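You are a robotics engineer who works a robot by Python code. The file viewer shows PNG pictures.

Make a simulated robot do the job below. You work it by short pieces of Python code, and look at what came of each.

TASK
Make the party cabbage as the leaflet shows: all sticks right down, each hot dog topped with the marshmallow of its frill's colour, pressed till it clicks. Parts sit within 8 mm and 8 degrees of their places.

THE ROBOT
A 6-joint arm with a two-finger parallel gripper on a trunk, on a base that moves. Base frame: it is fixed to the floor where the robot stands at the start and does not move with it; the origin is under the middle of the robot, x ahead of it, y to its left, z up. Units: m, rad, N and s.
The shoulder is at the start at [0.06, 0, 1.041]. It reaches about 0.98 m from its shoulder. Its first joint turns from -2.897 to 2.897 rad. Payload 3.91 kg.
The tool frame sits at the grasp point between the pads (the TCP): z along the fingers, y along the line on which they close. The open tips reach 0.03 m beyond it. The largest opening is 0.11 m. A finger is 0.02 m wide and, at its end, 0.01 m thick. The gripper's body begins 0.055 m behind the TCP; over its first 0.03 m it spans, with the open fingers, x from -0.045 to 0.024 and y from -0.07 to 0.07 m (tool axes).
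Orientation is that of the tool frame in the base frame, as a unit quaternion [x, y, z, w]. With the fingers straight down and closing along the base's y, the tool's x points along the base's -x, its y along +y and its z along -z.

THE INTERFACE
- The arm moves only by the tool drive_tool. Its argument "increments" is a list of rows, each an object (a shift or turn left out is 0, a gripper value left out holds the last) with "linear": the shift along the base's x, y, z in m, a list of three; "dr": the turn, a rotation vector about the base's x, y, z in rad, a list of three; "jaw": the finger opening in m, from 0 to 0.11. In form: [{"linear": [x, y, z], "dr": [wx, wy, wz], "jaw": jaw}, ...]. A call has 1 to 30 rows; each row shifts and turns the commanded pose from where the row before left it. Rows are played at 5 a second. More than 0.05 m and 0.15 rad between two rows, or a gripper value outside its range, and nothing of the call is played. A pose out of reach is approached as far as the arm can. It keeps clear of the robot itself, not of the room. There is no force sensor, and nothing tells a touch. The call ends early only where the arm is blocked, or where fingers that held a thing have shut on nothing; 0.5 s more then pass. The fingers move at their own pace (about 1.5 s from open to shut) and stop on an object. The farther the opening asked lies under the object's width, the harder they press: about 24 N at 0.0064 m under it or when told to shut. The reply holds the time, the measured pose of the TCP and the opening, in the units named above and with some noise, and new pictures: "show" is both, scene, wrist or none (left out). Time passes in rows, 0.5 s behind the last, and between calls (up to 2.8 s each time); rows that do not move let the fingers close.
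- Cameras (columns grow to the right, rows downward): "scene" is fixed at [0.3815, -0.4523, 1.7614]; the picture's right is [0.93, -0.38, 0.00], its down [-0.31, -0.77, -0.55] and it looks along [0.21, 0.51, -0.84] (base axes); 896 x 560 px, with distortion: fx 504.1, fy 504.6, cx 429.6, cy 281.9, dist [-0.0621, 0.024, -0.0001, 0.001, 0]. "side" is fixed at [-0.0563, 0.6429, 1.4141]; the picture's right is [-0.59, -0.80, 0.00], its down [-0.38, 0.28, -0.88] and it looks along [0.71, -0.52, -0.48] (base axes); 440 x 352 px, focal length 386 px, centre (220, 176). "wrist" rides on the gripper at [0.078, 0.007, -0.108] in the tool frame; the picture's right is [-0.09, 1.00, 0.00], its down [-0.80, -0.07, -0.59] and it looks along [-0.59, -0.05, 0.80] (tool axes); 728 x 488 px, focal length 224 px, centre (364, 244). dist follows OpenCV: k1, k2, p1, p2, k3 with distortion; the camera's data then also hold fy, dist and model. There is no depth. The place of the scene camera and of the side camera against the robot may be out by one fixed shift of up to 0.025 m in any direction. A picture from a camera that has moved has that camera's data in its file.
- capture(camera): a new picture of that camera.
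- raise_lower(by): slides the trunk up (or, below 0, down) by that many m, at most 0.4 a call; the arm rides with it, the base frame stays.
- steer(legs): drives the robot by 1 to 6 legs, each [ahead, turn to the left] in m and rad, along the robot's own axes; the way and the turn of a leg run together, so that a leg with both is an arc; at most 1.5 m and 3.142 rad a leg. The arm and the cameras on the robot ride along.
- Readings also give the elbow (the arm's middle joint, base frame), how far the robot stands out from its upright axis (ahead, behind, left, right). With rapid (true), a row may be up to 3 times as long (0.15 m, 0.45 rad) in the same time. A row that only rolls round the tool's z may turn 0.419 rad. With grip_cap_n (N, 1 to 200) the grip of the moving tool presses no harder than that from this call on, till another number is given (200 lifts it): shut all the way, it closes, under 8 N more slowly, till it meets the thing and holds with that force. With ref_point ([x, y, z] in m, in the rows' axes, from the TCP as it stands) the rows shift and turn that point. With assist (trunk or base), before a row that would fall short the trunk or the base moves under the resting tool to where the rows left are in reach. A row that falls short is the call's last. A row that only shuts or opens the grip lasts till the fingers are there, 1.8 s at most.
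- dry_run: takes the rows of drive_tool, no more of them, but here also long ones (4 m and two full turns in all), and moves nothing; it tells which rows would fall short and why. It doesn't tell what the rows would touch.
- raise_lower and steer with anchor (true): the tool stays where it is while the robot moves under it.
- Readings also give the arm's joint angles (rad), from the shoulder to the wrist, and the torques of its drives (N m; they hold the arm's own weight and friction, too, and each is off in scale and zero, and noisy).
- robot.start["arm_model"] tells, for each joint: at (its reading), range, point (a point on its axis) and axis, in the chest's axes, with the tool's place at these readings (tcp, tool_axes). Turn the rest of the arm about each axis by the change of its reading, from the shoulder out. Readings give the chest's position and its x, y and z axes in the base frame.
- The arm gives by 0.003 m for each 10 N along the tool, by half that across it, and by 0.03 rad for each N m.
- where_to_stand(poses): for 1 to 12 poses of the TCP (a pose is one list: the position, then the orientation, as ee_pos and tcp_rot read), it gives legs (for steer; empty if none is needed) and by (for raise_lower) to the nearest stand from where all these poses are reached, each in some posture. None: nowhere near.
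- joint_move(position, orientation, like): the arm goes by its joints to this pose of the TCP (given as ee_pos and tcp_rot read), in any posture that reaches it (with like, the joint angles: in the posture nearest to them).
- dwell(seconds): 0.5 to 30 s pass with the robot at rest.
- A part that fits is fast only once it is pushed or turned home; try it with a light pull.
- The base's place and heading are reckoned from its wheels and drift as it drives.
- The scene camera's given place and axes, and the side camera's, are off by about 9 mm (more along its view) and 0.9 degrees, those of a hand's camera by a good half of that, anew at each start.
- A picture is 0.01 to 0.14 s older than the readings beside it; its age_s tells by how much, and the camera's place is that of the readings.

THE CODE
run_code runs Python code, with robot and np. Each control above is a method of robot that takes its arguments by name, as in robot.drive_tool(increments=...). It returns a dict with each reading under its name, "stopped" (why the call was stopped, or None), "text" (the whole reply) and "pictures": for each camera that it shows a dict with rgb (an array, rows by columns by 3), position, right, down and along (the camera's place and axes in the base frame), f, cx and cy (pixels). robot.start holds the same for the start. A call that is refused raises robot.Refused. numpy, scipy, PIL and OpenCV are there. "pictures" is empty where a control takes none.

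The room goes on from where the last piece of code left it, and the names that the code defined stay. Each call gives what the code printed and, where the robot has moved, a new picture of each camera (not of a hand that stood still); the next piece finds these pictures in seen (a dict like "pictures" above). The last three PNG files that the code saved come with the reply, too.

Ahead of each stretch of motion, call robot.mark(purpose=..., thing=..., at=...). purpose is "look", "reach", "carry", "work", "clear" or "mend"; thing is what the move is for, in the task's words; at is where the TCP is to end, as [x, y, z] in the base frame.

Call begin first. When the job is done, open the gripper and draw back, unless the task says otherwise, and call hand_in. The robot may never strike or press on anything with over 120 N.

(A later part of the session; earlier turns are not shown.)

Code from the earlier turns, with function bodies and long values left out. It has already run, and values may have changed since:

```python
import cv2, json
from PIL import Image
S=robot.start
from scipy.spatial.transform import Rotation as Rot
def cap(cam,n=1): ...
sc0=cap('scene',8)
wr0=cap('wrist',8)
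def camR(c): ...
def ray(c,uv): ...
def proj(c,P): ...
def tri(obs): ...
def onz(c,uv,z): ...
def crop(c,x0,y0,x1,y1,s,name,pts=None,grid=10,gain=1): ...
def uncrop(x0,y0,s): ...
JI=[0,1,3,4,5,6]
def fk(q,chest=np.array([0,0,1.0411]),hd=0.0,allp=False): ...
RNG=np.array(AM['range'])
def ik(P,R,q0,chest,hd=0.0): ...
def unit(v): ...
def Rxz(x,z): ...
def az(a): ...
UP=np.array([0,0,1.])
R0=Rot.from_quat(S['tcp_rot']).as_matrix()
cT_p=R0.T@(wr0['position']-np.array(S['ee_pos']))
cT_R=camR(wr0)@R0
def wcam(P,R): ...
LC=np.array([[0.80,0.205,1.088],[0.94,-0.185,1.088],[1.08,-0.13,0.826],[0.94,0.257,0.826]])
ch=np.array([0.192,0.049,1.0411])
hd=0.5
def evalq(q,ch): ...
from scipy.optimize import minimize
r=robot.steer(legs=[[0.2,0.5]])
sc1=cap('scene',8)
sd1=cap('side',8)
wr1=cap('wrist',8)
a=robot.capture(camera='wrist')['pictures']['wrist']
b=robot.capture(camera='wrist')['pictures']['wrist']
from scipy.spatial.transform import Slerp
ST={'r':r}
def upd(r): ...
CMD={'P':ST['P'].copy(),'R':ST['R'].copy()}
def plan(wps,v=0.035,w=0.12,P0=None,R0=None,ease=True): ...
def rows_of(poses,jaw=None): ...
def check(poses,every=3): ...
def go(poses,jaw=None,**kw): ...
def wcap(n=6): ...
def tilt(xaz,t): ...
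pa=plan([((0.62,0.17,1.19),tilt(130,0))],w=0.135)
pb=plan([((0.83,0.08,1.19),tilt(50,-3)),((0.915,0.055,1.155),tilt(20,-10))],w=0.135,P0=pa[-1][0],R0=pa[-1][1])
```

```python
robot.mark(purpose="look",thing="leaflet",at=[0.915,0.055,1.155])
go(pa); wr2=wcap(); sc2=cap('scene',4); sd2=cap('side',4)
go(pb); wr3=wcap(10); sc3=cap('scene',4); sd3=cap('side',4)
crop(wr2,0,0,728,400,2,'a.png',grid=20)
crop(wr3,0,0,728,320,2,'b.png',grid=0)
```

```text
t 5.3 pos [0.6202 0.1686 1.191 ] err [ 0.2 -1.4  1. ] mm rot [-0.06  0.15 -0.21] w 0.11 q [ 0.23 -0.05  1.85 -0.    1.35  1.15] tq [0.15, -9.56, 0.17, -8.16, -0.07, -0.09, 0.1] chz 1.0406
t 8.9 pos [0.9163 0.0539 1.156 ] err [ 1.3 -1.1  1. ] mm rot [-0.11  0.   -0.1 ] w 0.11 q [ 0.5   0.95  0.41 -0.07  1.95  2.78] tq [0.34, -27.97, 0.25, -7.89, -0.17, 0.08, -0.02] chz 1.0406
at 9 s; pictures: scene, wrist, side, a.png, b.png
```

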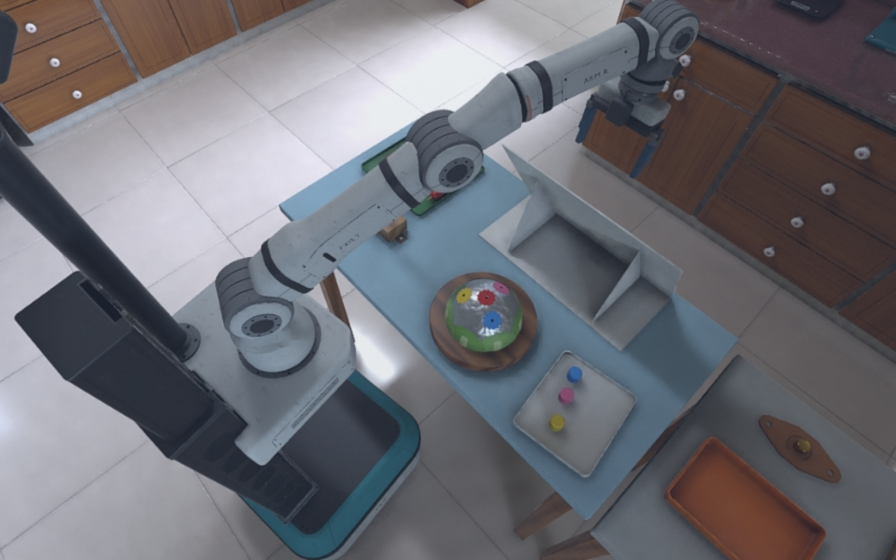

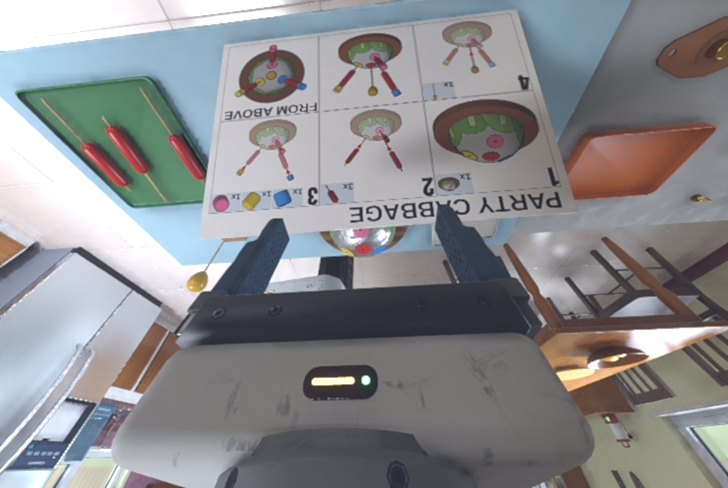

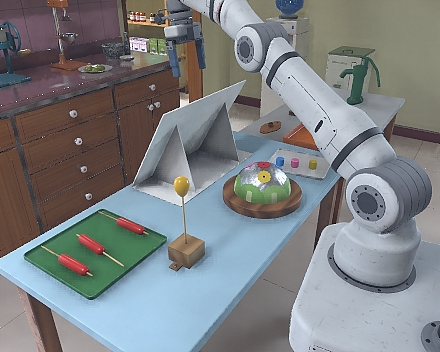

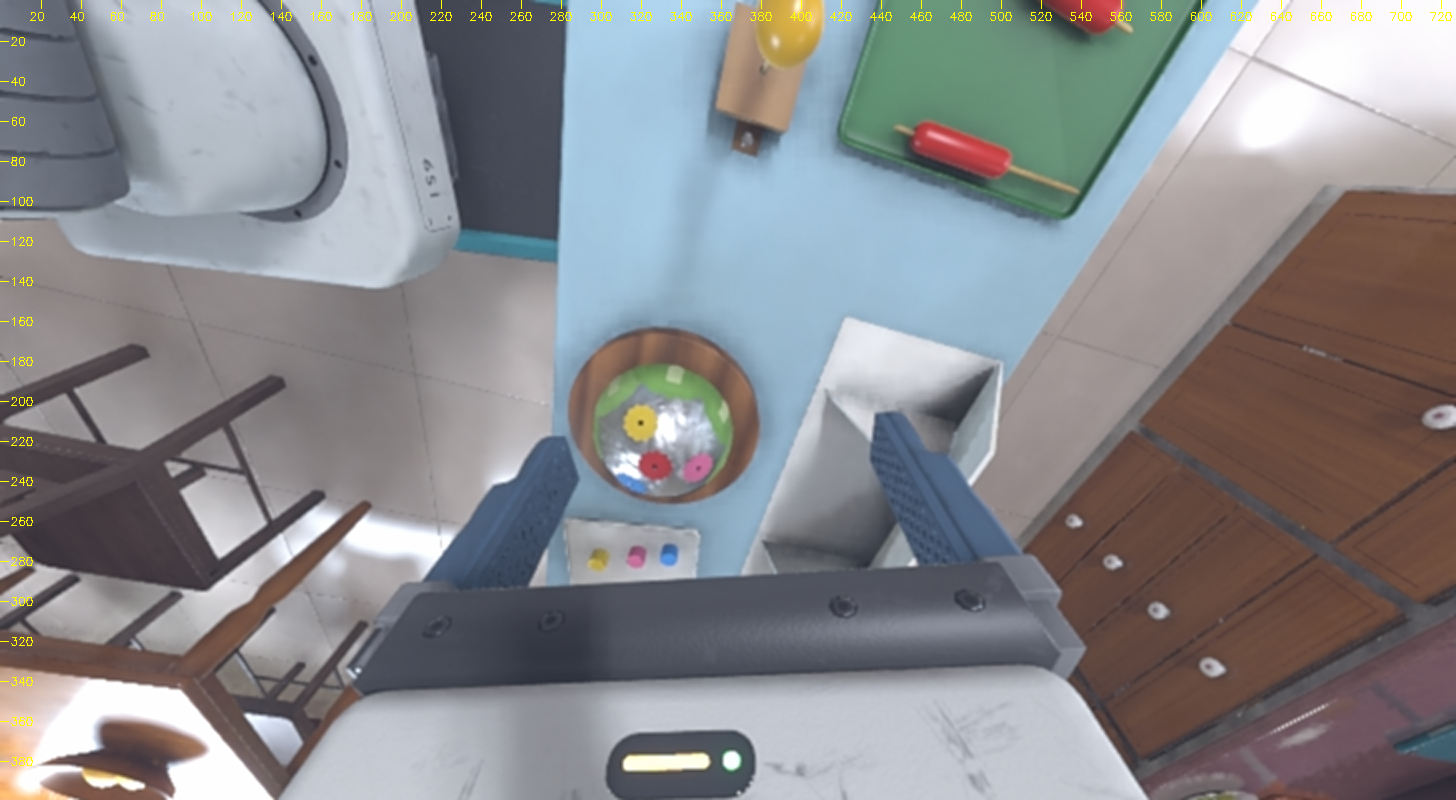

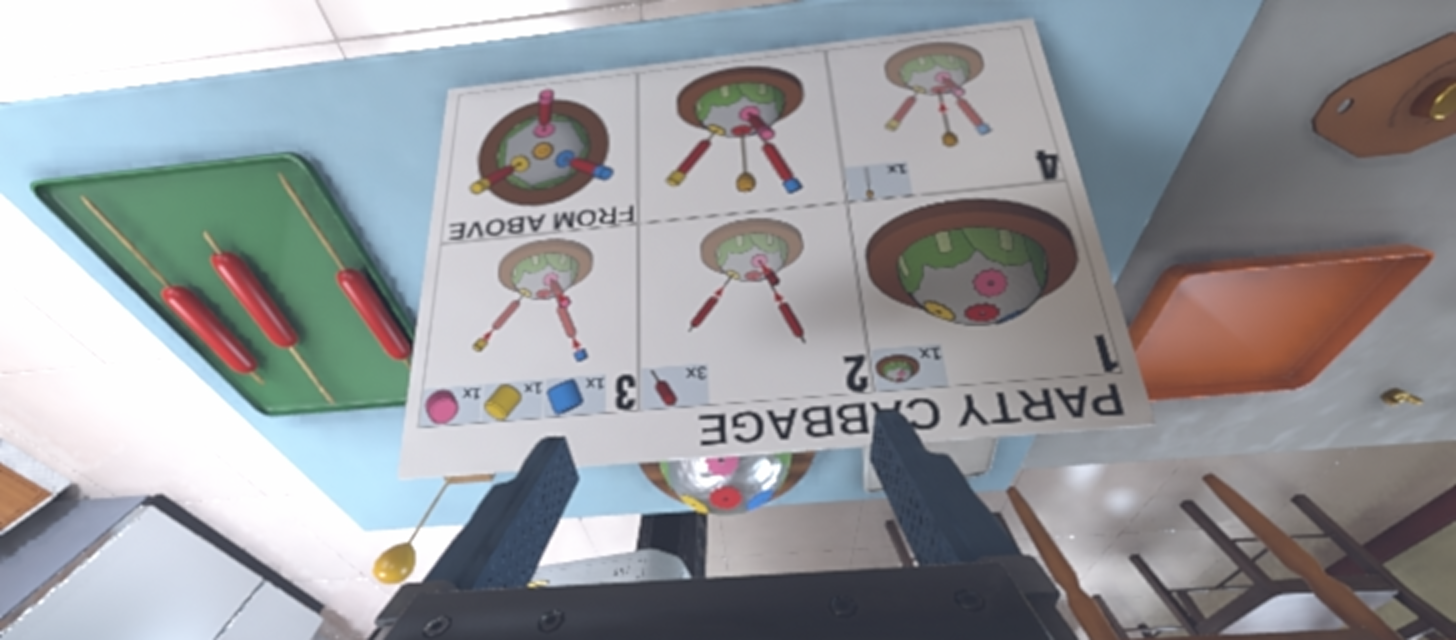

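```python
src=np.float32([[1155,422],[399,477],[448,89],[1032,18]])/2
H=cv2.getPerspectiveTransform(src,np.float32([[0,0],[1400,0],[1400,1050],[0,1050]]))
im=cv2.warpPerspective(wr3['rgb'],H,(1400,1050),flags=cv2.INTER_CUBIC)
Image.fromarray(np.clip(im*1.15,0,255).astype(np.uint8)).save('a.png')
crop(wr3,10,65,230,305,5,'b.png')
crop(wr2,280,155,400,295,8,'c.png')
```

```text
at 9 s; pictures: a.png, b.png, c.png
```

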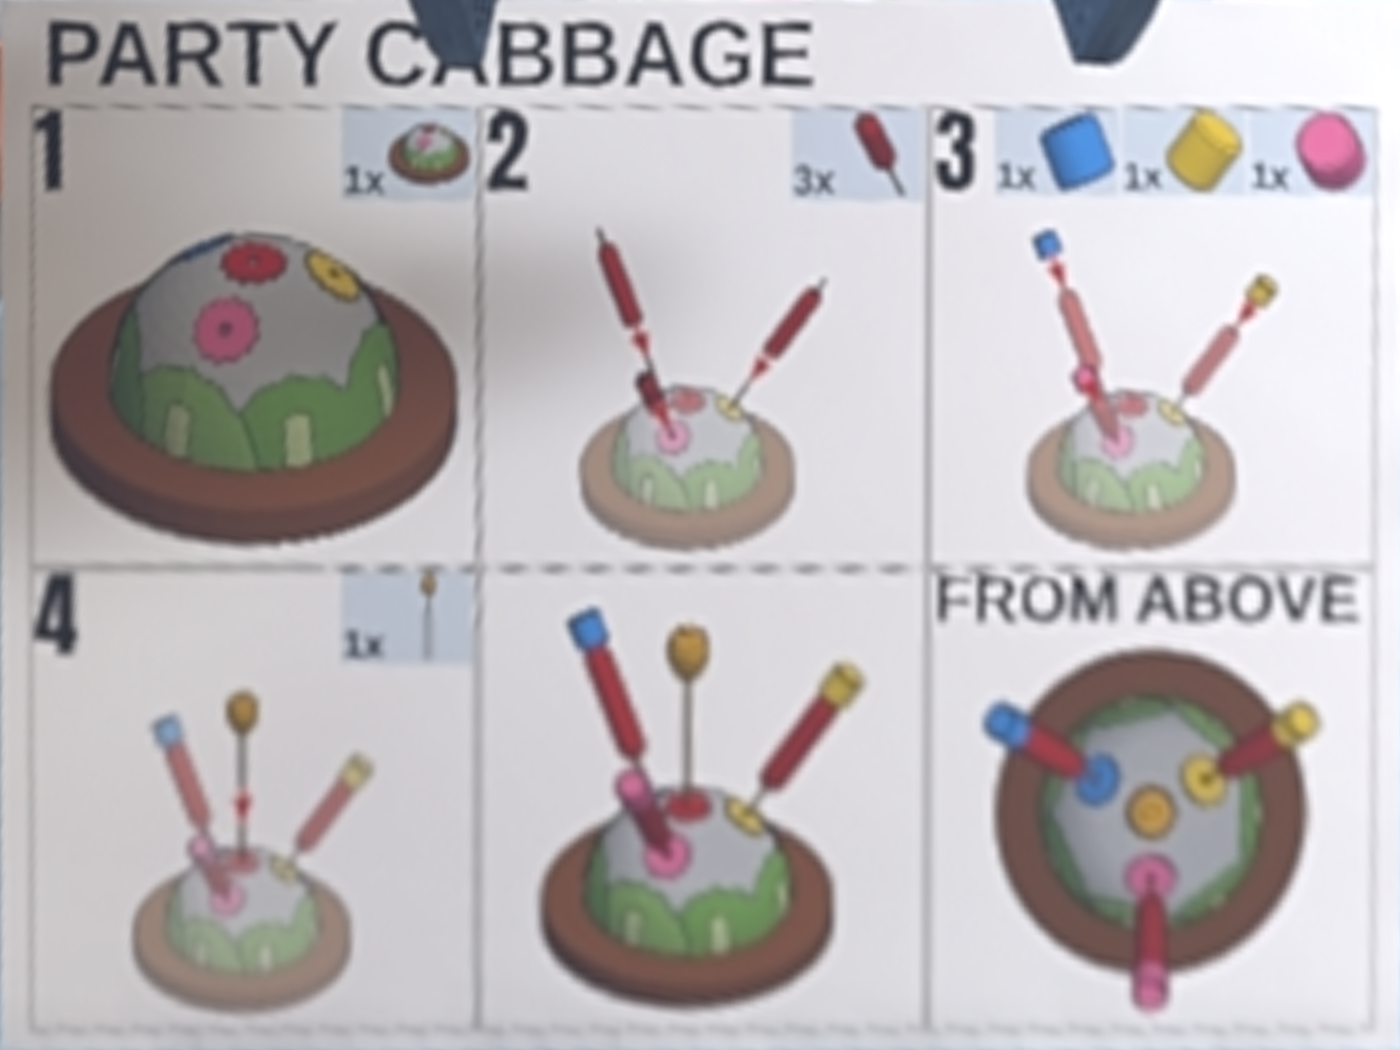

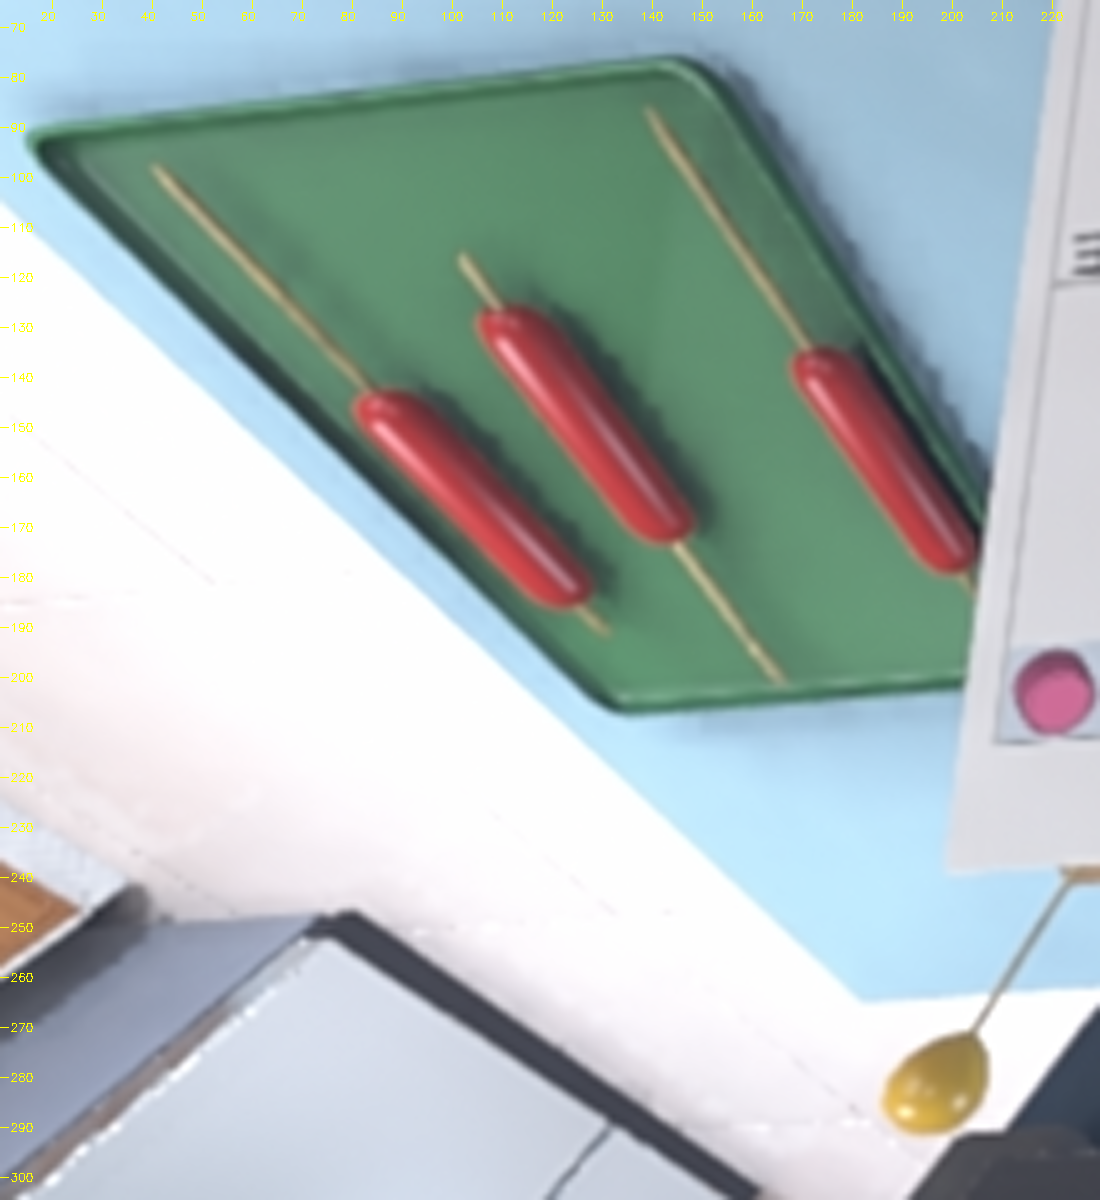

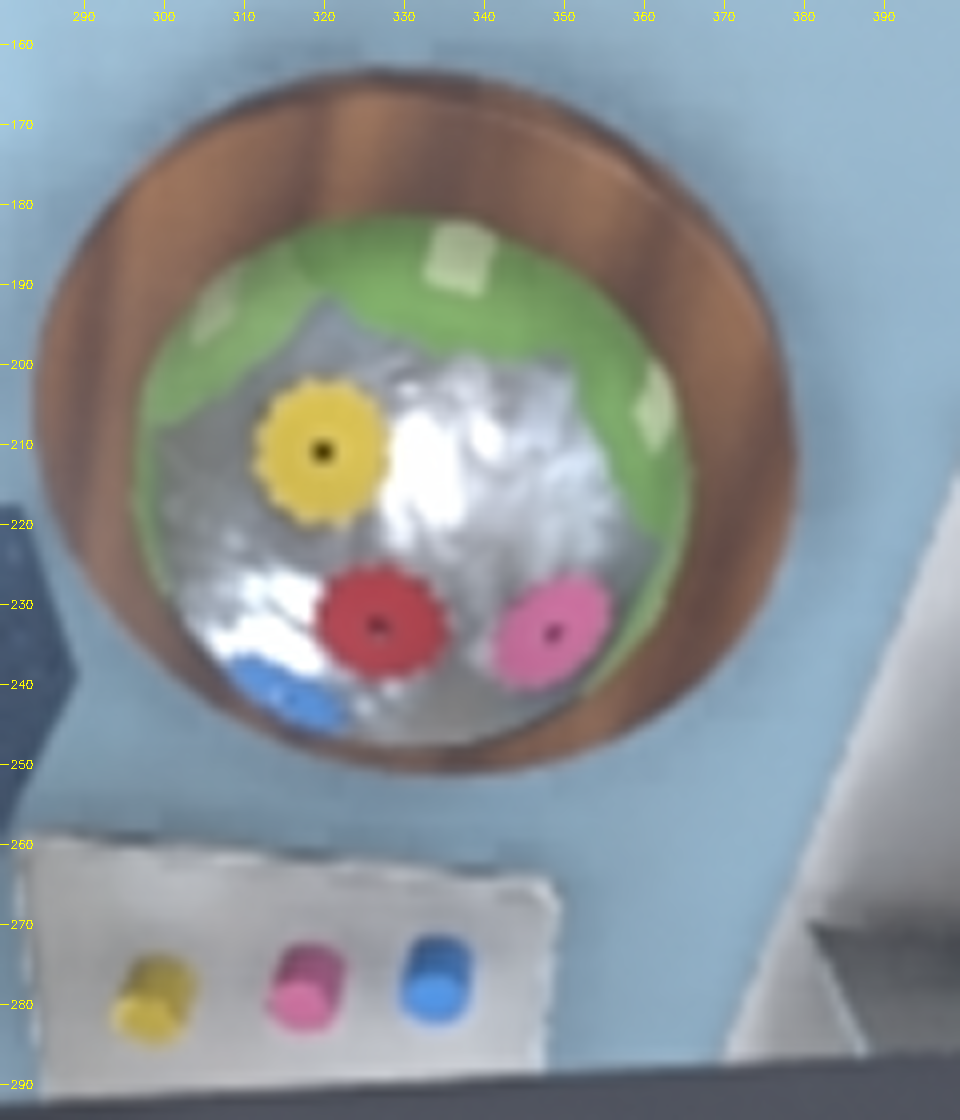

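```python
crop(wr1,275,150,415,290,8,'a.png')
crop(wr1,0,85,220,220,6,'b.png')
crop(wr2,350,0,580,120,6,'c.png')
```

```text
at 9 s; pictures: a.png, b.png, c.png
```

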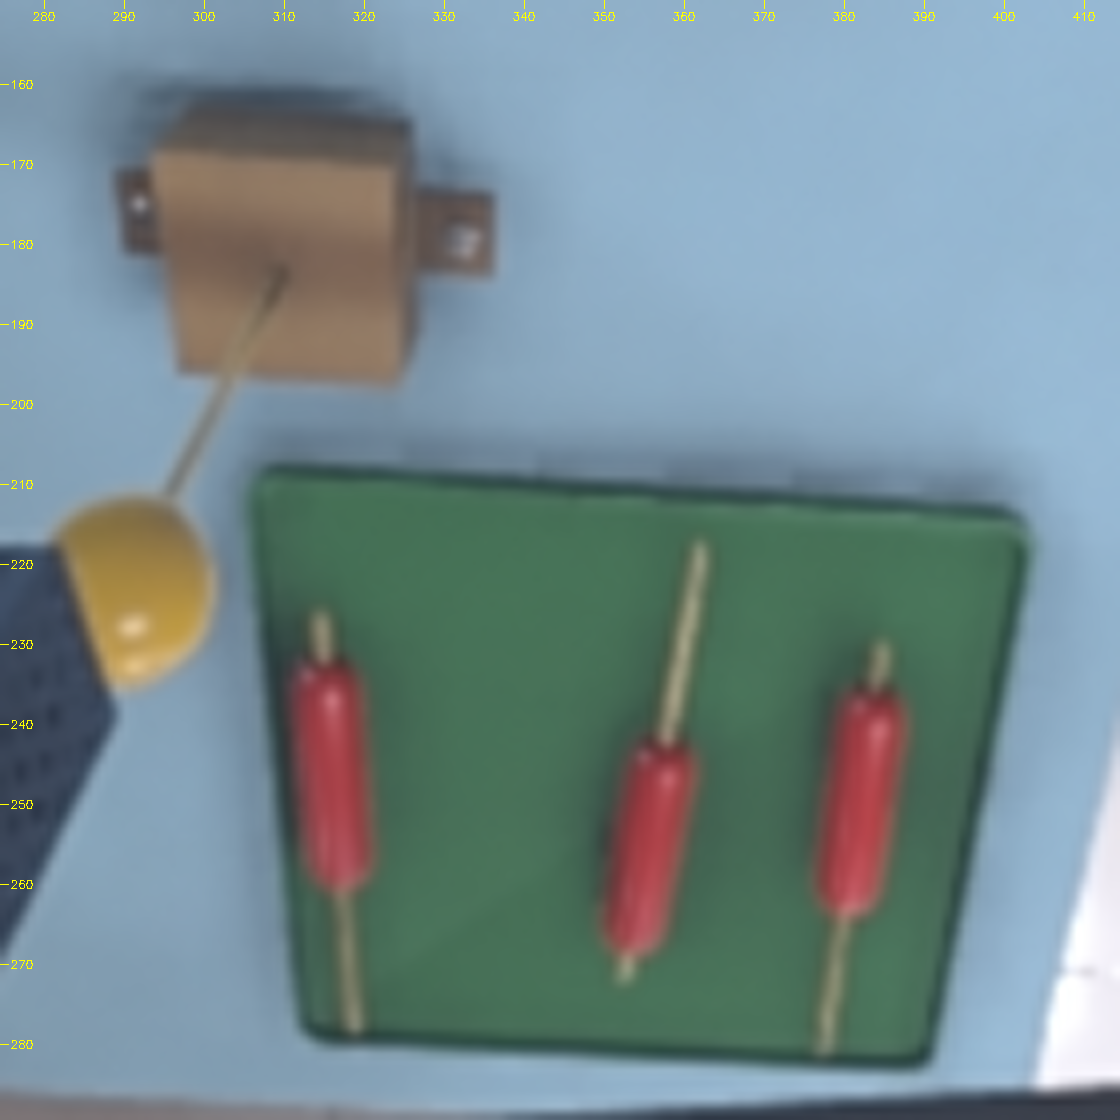

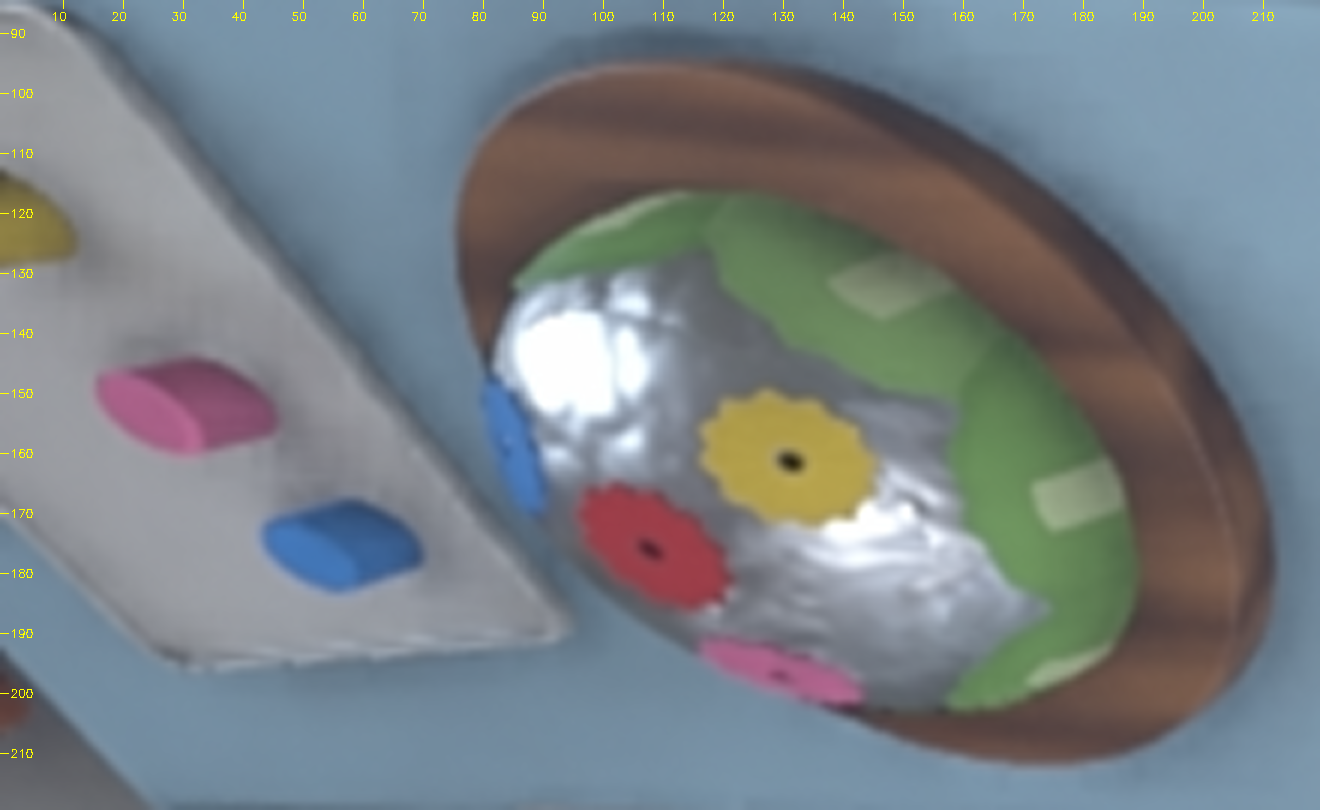

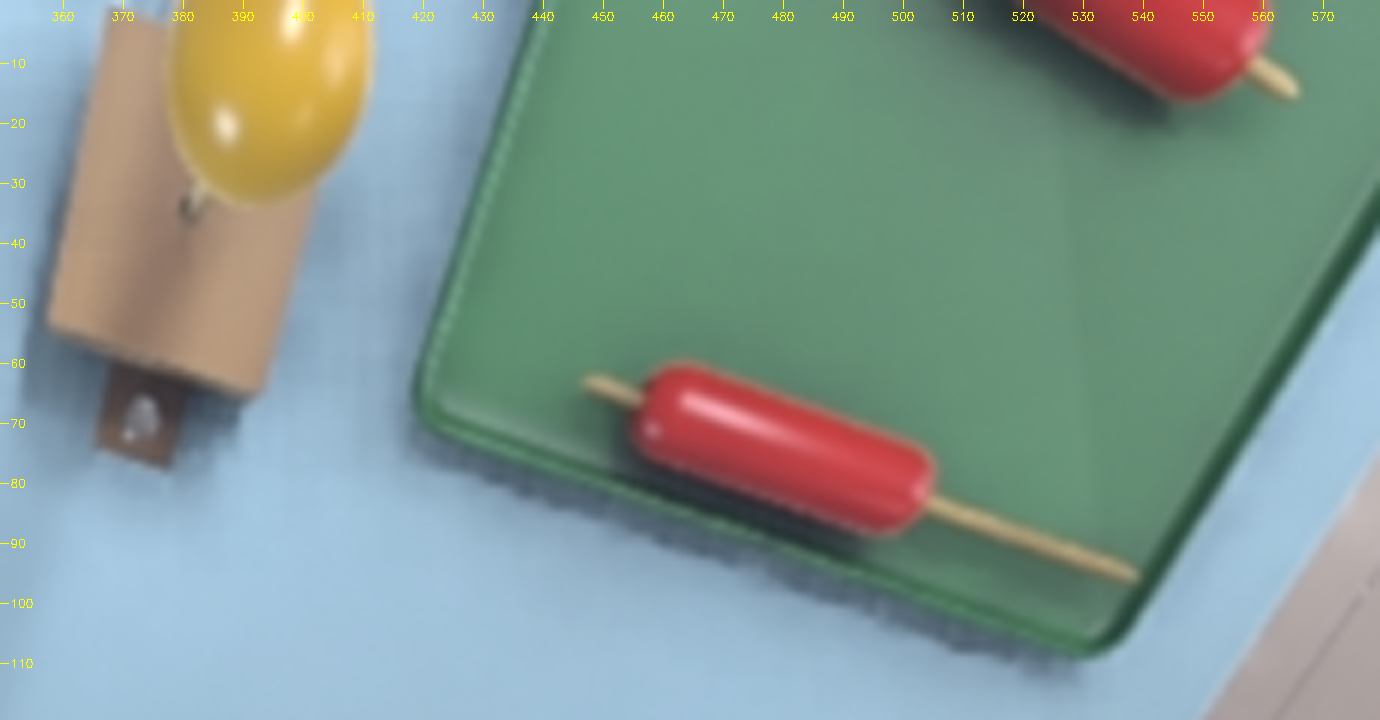

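```python
def montage(items,name,cols=2):
    ims=[]
    for it in items:
        c,x0,y0,x1,y1,s=it[:6];kw=it[6] if len(it)>6 else {}
        crop(c,x0,y0,x1,y1,s,'/tmp/_t.jpg.bmp',**kw);ims.append(np.array(Image.open('/tmp/_t.jpg.bmp')))
    h=max(i.shape[0] for i in ims);w=max(i.shape[1] for i in ims);rows=(len(ims)+cols-1)//cols
    M=np.zeros((h*rows,w*cols,3),np.uint8)
    for k,i in enumerate(ims): M[k//cols*h:k//cols*h+i.shape[0],k%cols*w:k%cols*w+i.shape[1]]=i
    Image.fromarray(M).save(name)
crop(wr2,165,195,555,355,4,'a.png',gain=1.5,grid=20)
montage([(wr2,240,200,310,270,10,dict(gain=1.6)),(wr2,420,195,490,265,10,dict(gain=1.6)),(wr3,240,200,310,270,10,dict(gain=2)),(wr1,420,195,490,265,10,dict(gain=1.6))],'b.png')
def tips(c): return [c['P']+c['R']@np.array([0,y,0.03]) for y in(-.06,.06)]
its=[]
for w_,a_,b_ in[(wr1,sc1,sd1),(wr2,sc2,sd2),(wr3,sc3,sd3)]:
    for c in(a_,b_):
        uv=proj(c,tips(w_));m=uv.mean(0).astype(int);its.append((c,m[0]-50,m[1]-35,m[0]+50,m[1]+35,6,dict(pts=uv)));print(m-[50,35],uv)
montage(its,'c.png')
```

```text
[243  80] [[314.9183 128.3711]
 [272.6764 102.7891]]
[123 123] [[193.2894 143.72  ]
 [154.465  173.3142]]
[372 116] [[405.5139 172.3132]
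 [438.8486 130.2387]]
[161  63] [[237.505   99.9849]
 [184.6373  96.2359]]
[548 130] [[571.7396 148.2079]
 [625.3667 183.6236]]
[135  43] [[172.7226  83.1573]
 [198.1217  74.3866]]
at 9 s; pictures: a.png, b.png, c.png
```

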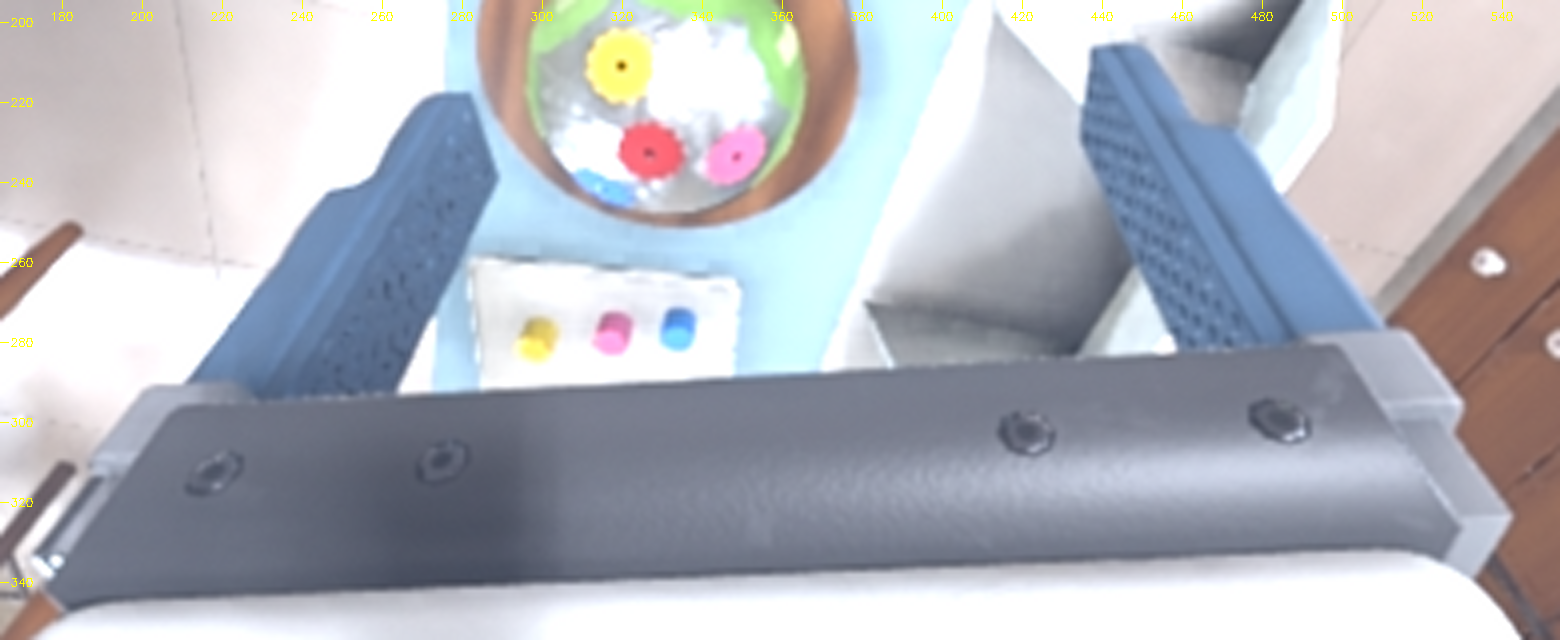

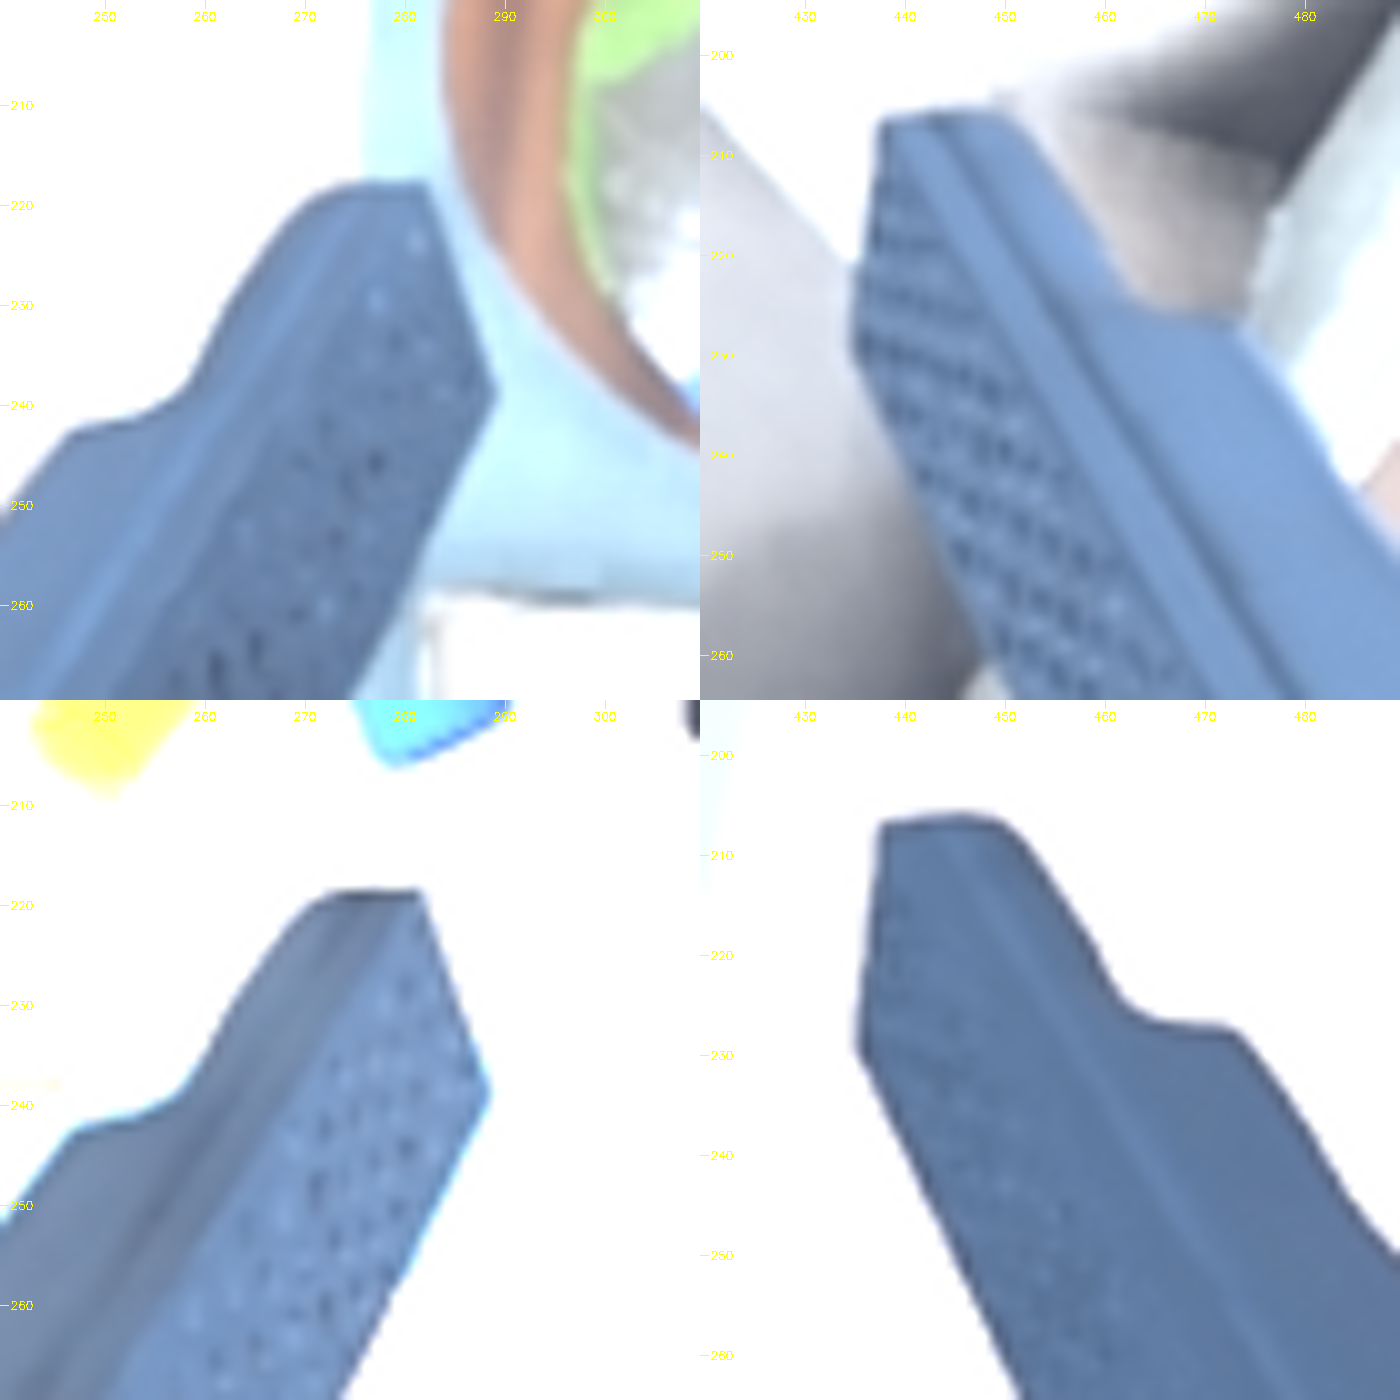

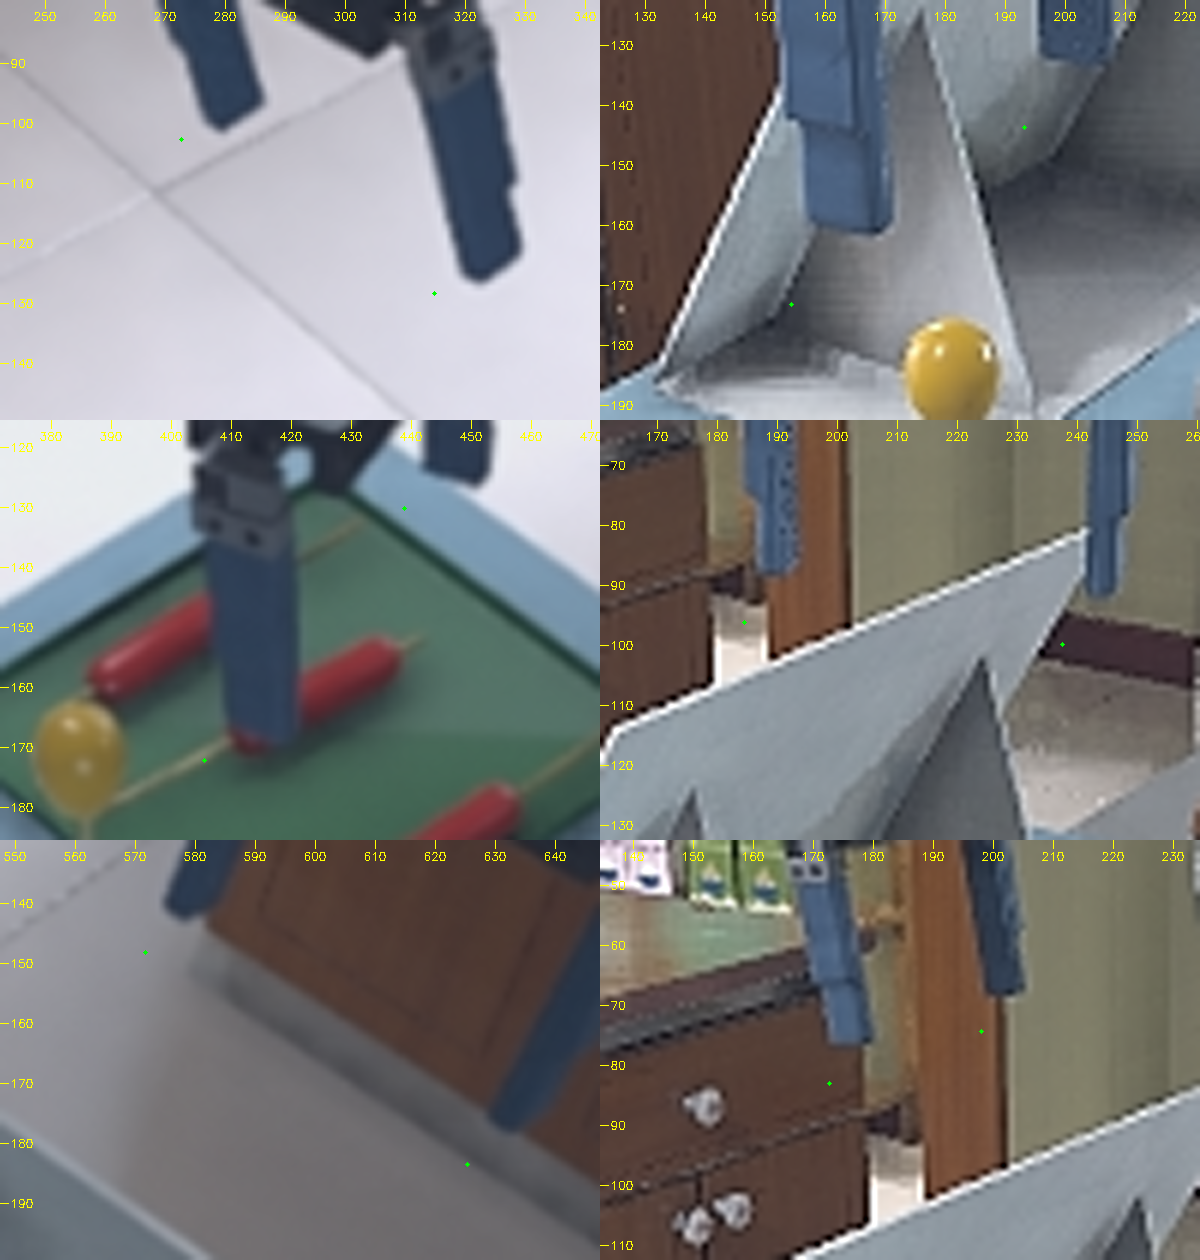

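```python
a5=np.radians(5);pt=np.arcsin(0.5942)
nomR=np.array([[-np.sin(a5),np.cos(a5),0],[-np.cos(pt)*np.cos(a5),-np.cos(pt)*np.sin(a5),-np.sin(pt)],[-np.sin(pt)*np.cos(a5),-np.sin(pt)*np.sin(a5),np.cos(pt)]])
def orth(M): u,_,v=np.linalg.svd(M);return u@v
for c in(wr0,wr1,wr2,wr3):
    R=orth(camR(c).T@nomR);print(R.T@(c['position']-c['P']),np.degrees(Rot.from_matrix(R@c['R'].T).as_rotvec()), R.T@(c['position']-c.get('cP',c['P'])))
def blob(c,uv,r=4,ch=None):
    """subpixel centre of a dark dot"""
    g=c['rgb'].sum(2) if ch is None else c['rgb'][...,ch]
    u,v=uv
    for it in range(4):
        ys,xs=np.mgrid[-r:r+.01:.25,-r:r+.01:.25]
        p=cv2.remap(g.astype(np.float32),(u+xs).astype(np.float32),(v+ys).astype(np.float32),cv2.INTER_CUBIC)
        m=xs**2+ys**2<=r*r;bg=np.median(p[m]);w=np.clip(bg-p-0.35*(bg-p[m].min()),0,None)*m
        u+=(w*xs).sum()/w.sum();v+=(w*ys).sum()/w.sum()
    return np.array([u,v])
crop(wr3,310,220,410,265,12,'a.png')
montage([(sc0,270,195,300,220,12),(sc0,415,103,445,128,12),(sc0,465,222,495,247,12),(sc0,490,135,520,160,12),(sc0,668,260,698,285,12),(wr1,432,88,462,113,12),(wr1,240,215,270,240,12),(wr2,410,148,440,173,12),(wr2,485,170,515,195,12),(wr2,482,215,512,240,12),(wr3,562,198,592,223,12),(wr3,210,33,240,58,12)],'b.png',cols=4)
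```

```text
[ 0.0785  0.006  -0.1081] [-0.0813 -0.0076  0.0028] [ 0.0785  0.006  -0.1081]
[ 0.0769  0.0061 -0.1073] [-0.0484 -0.0902 -0.0068] [ 0.0769  0.0061 -0.1073]
[ 0.0782  0.006  -0.1085] [-0.17   -0.0293 -0.0713] [ 0.077   0.0053 -0.1094]
[ 0.0786  0.0064 -0.1061] [-0.026   0.091   0.0039] [ 0.0792  0.0079 -0.1072]
at 9 s; pictures: a.png, b.png
```

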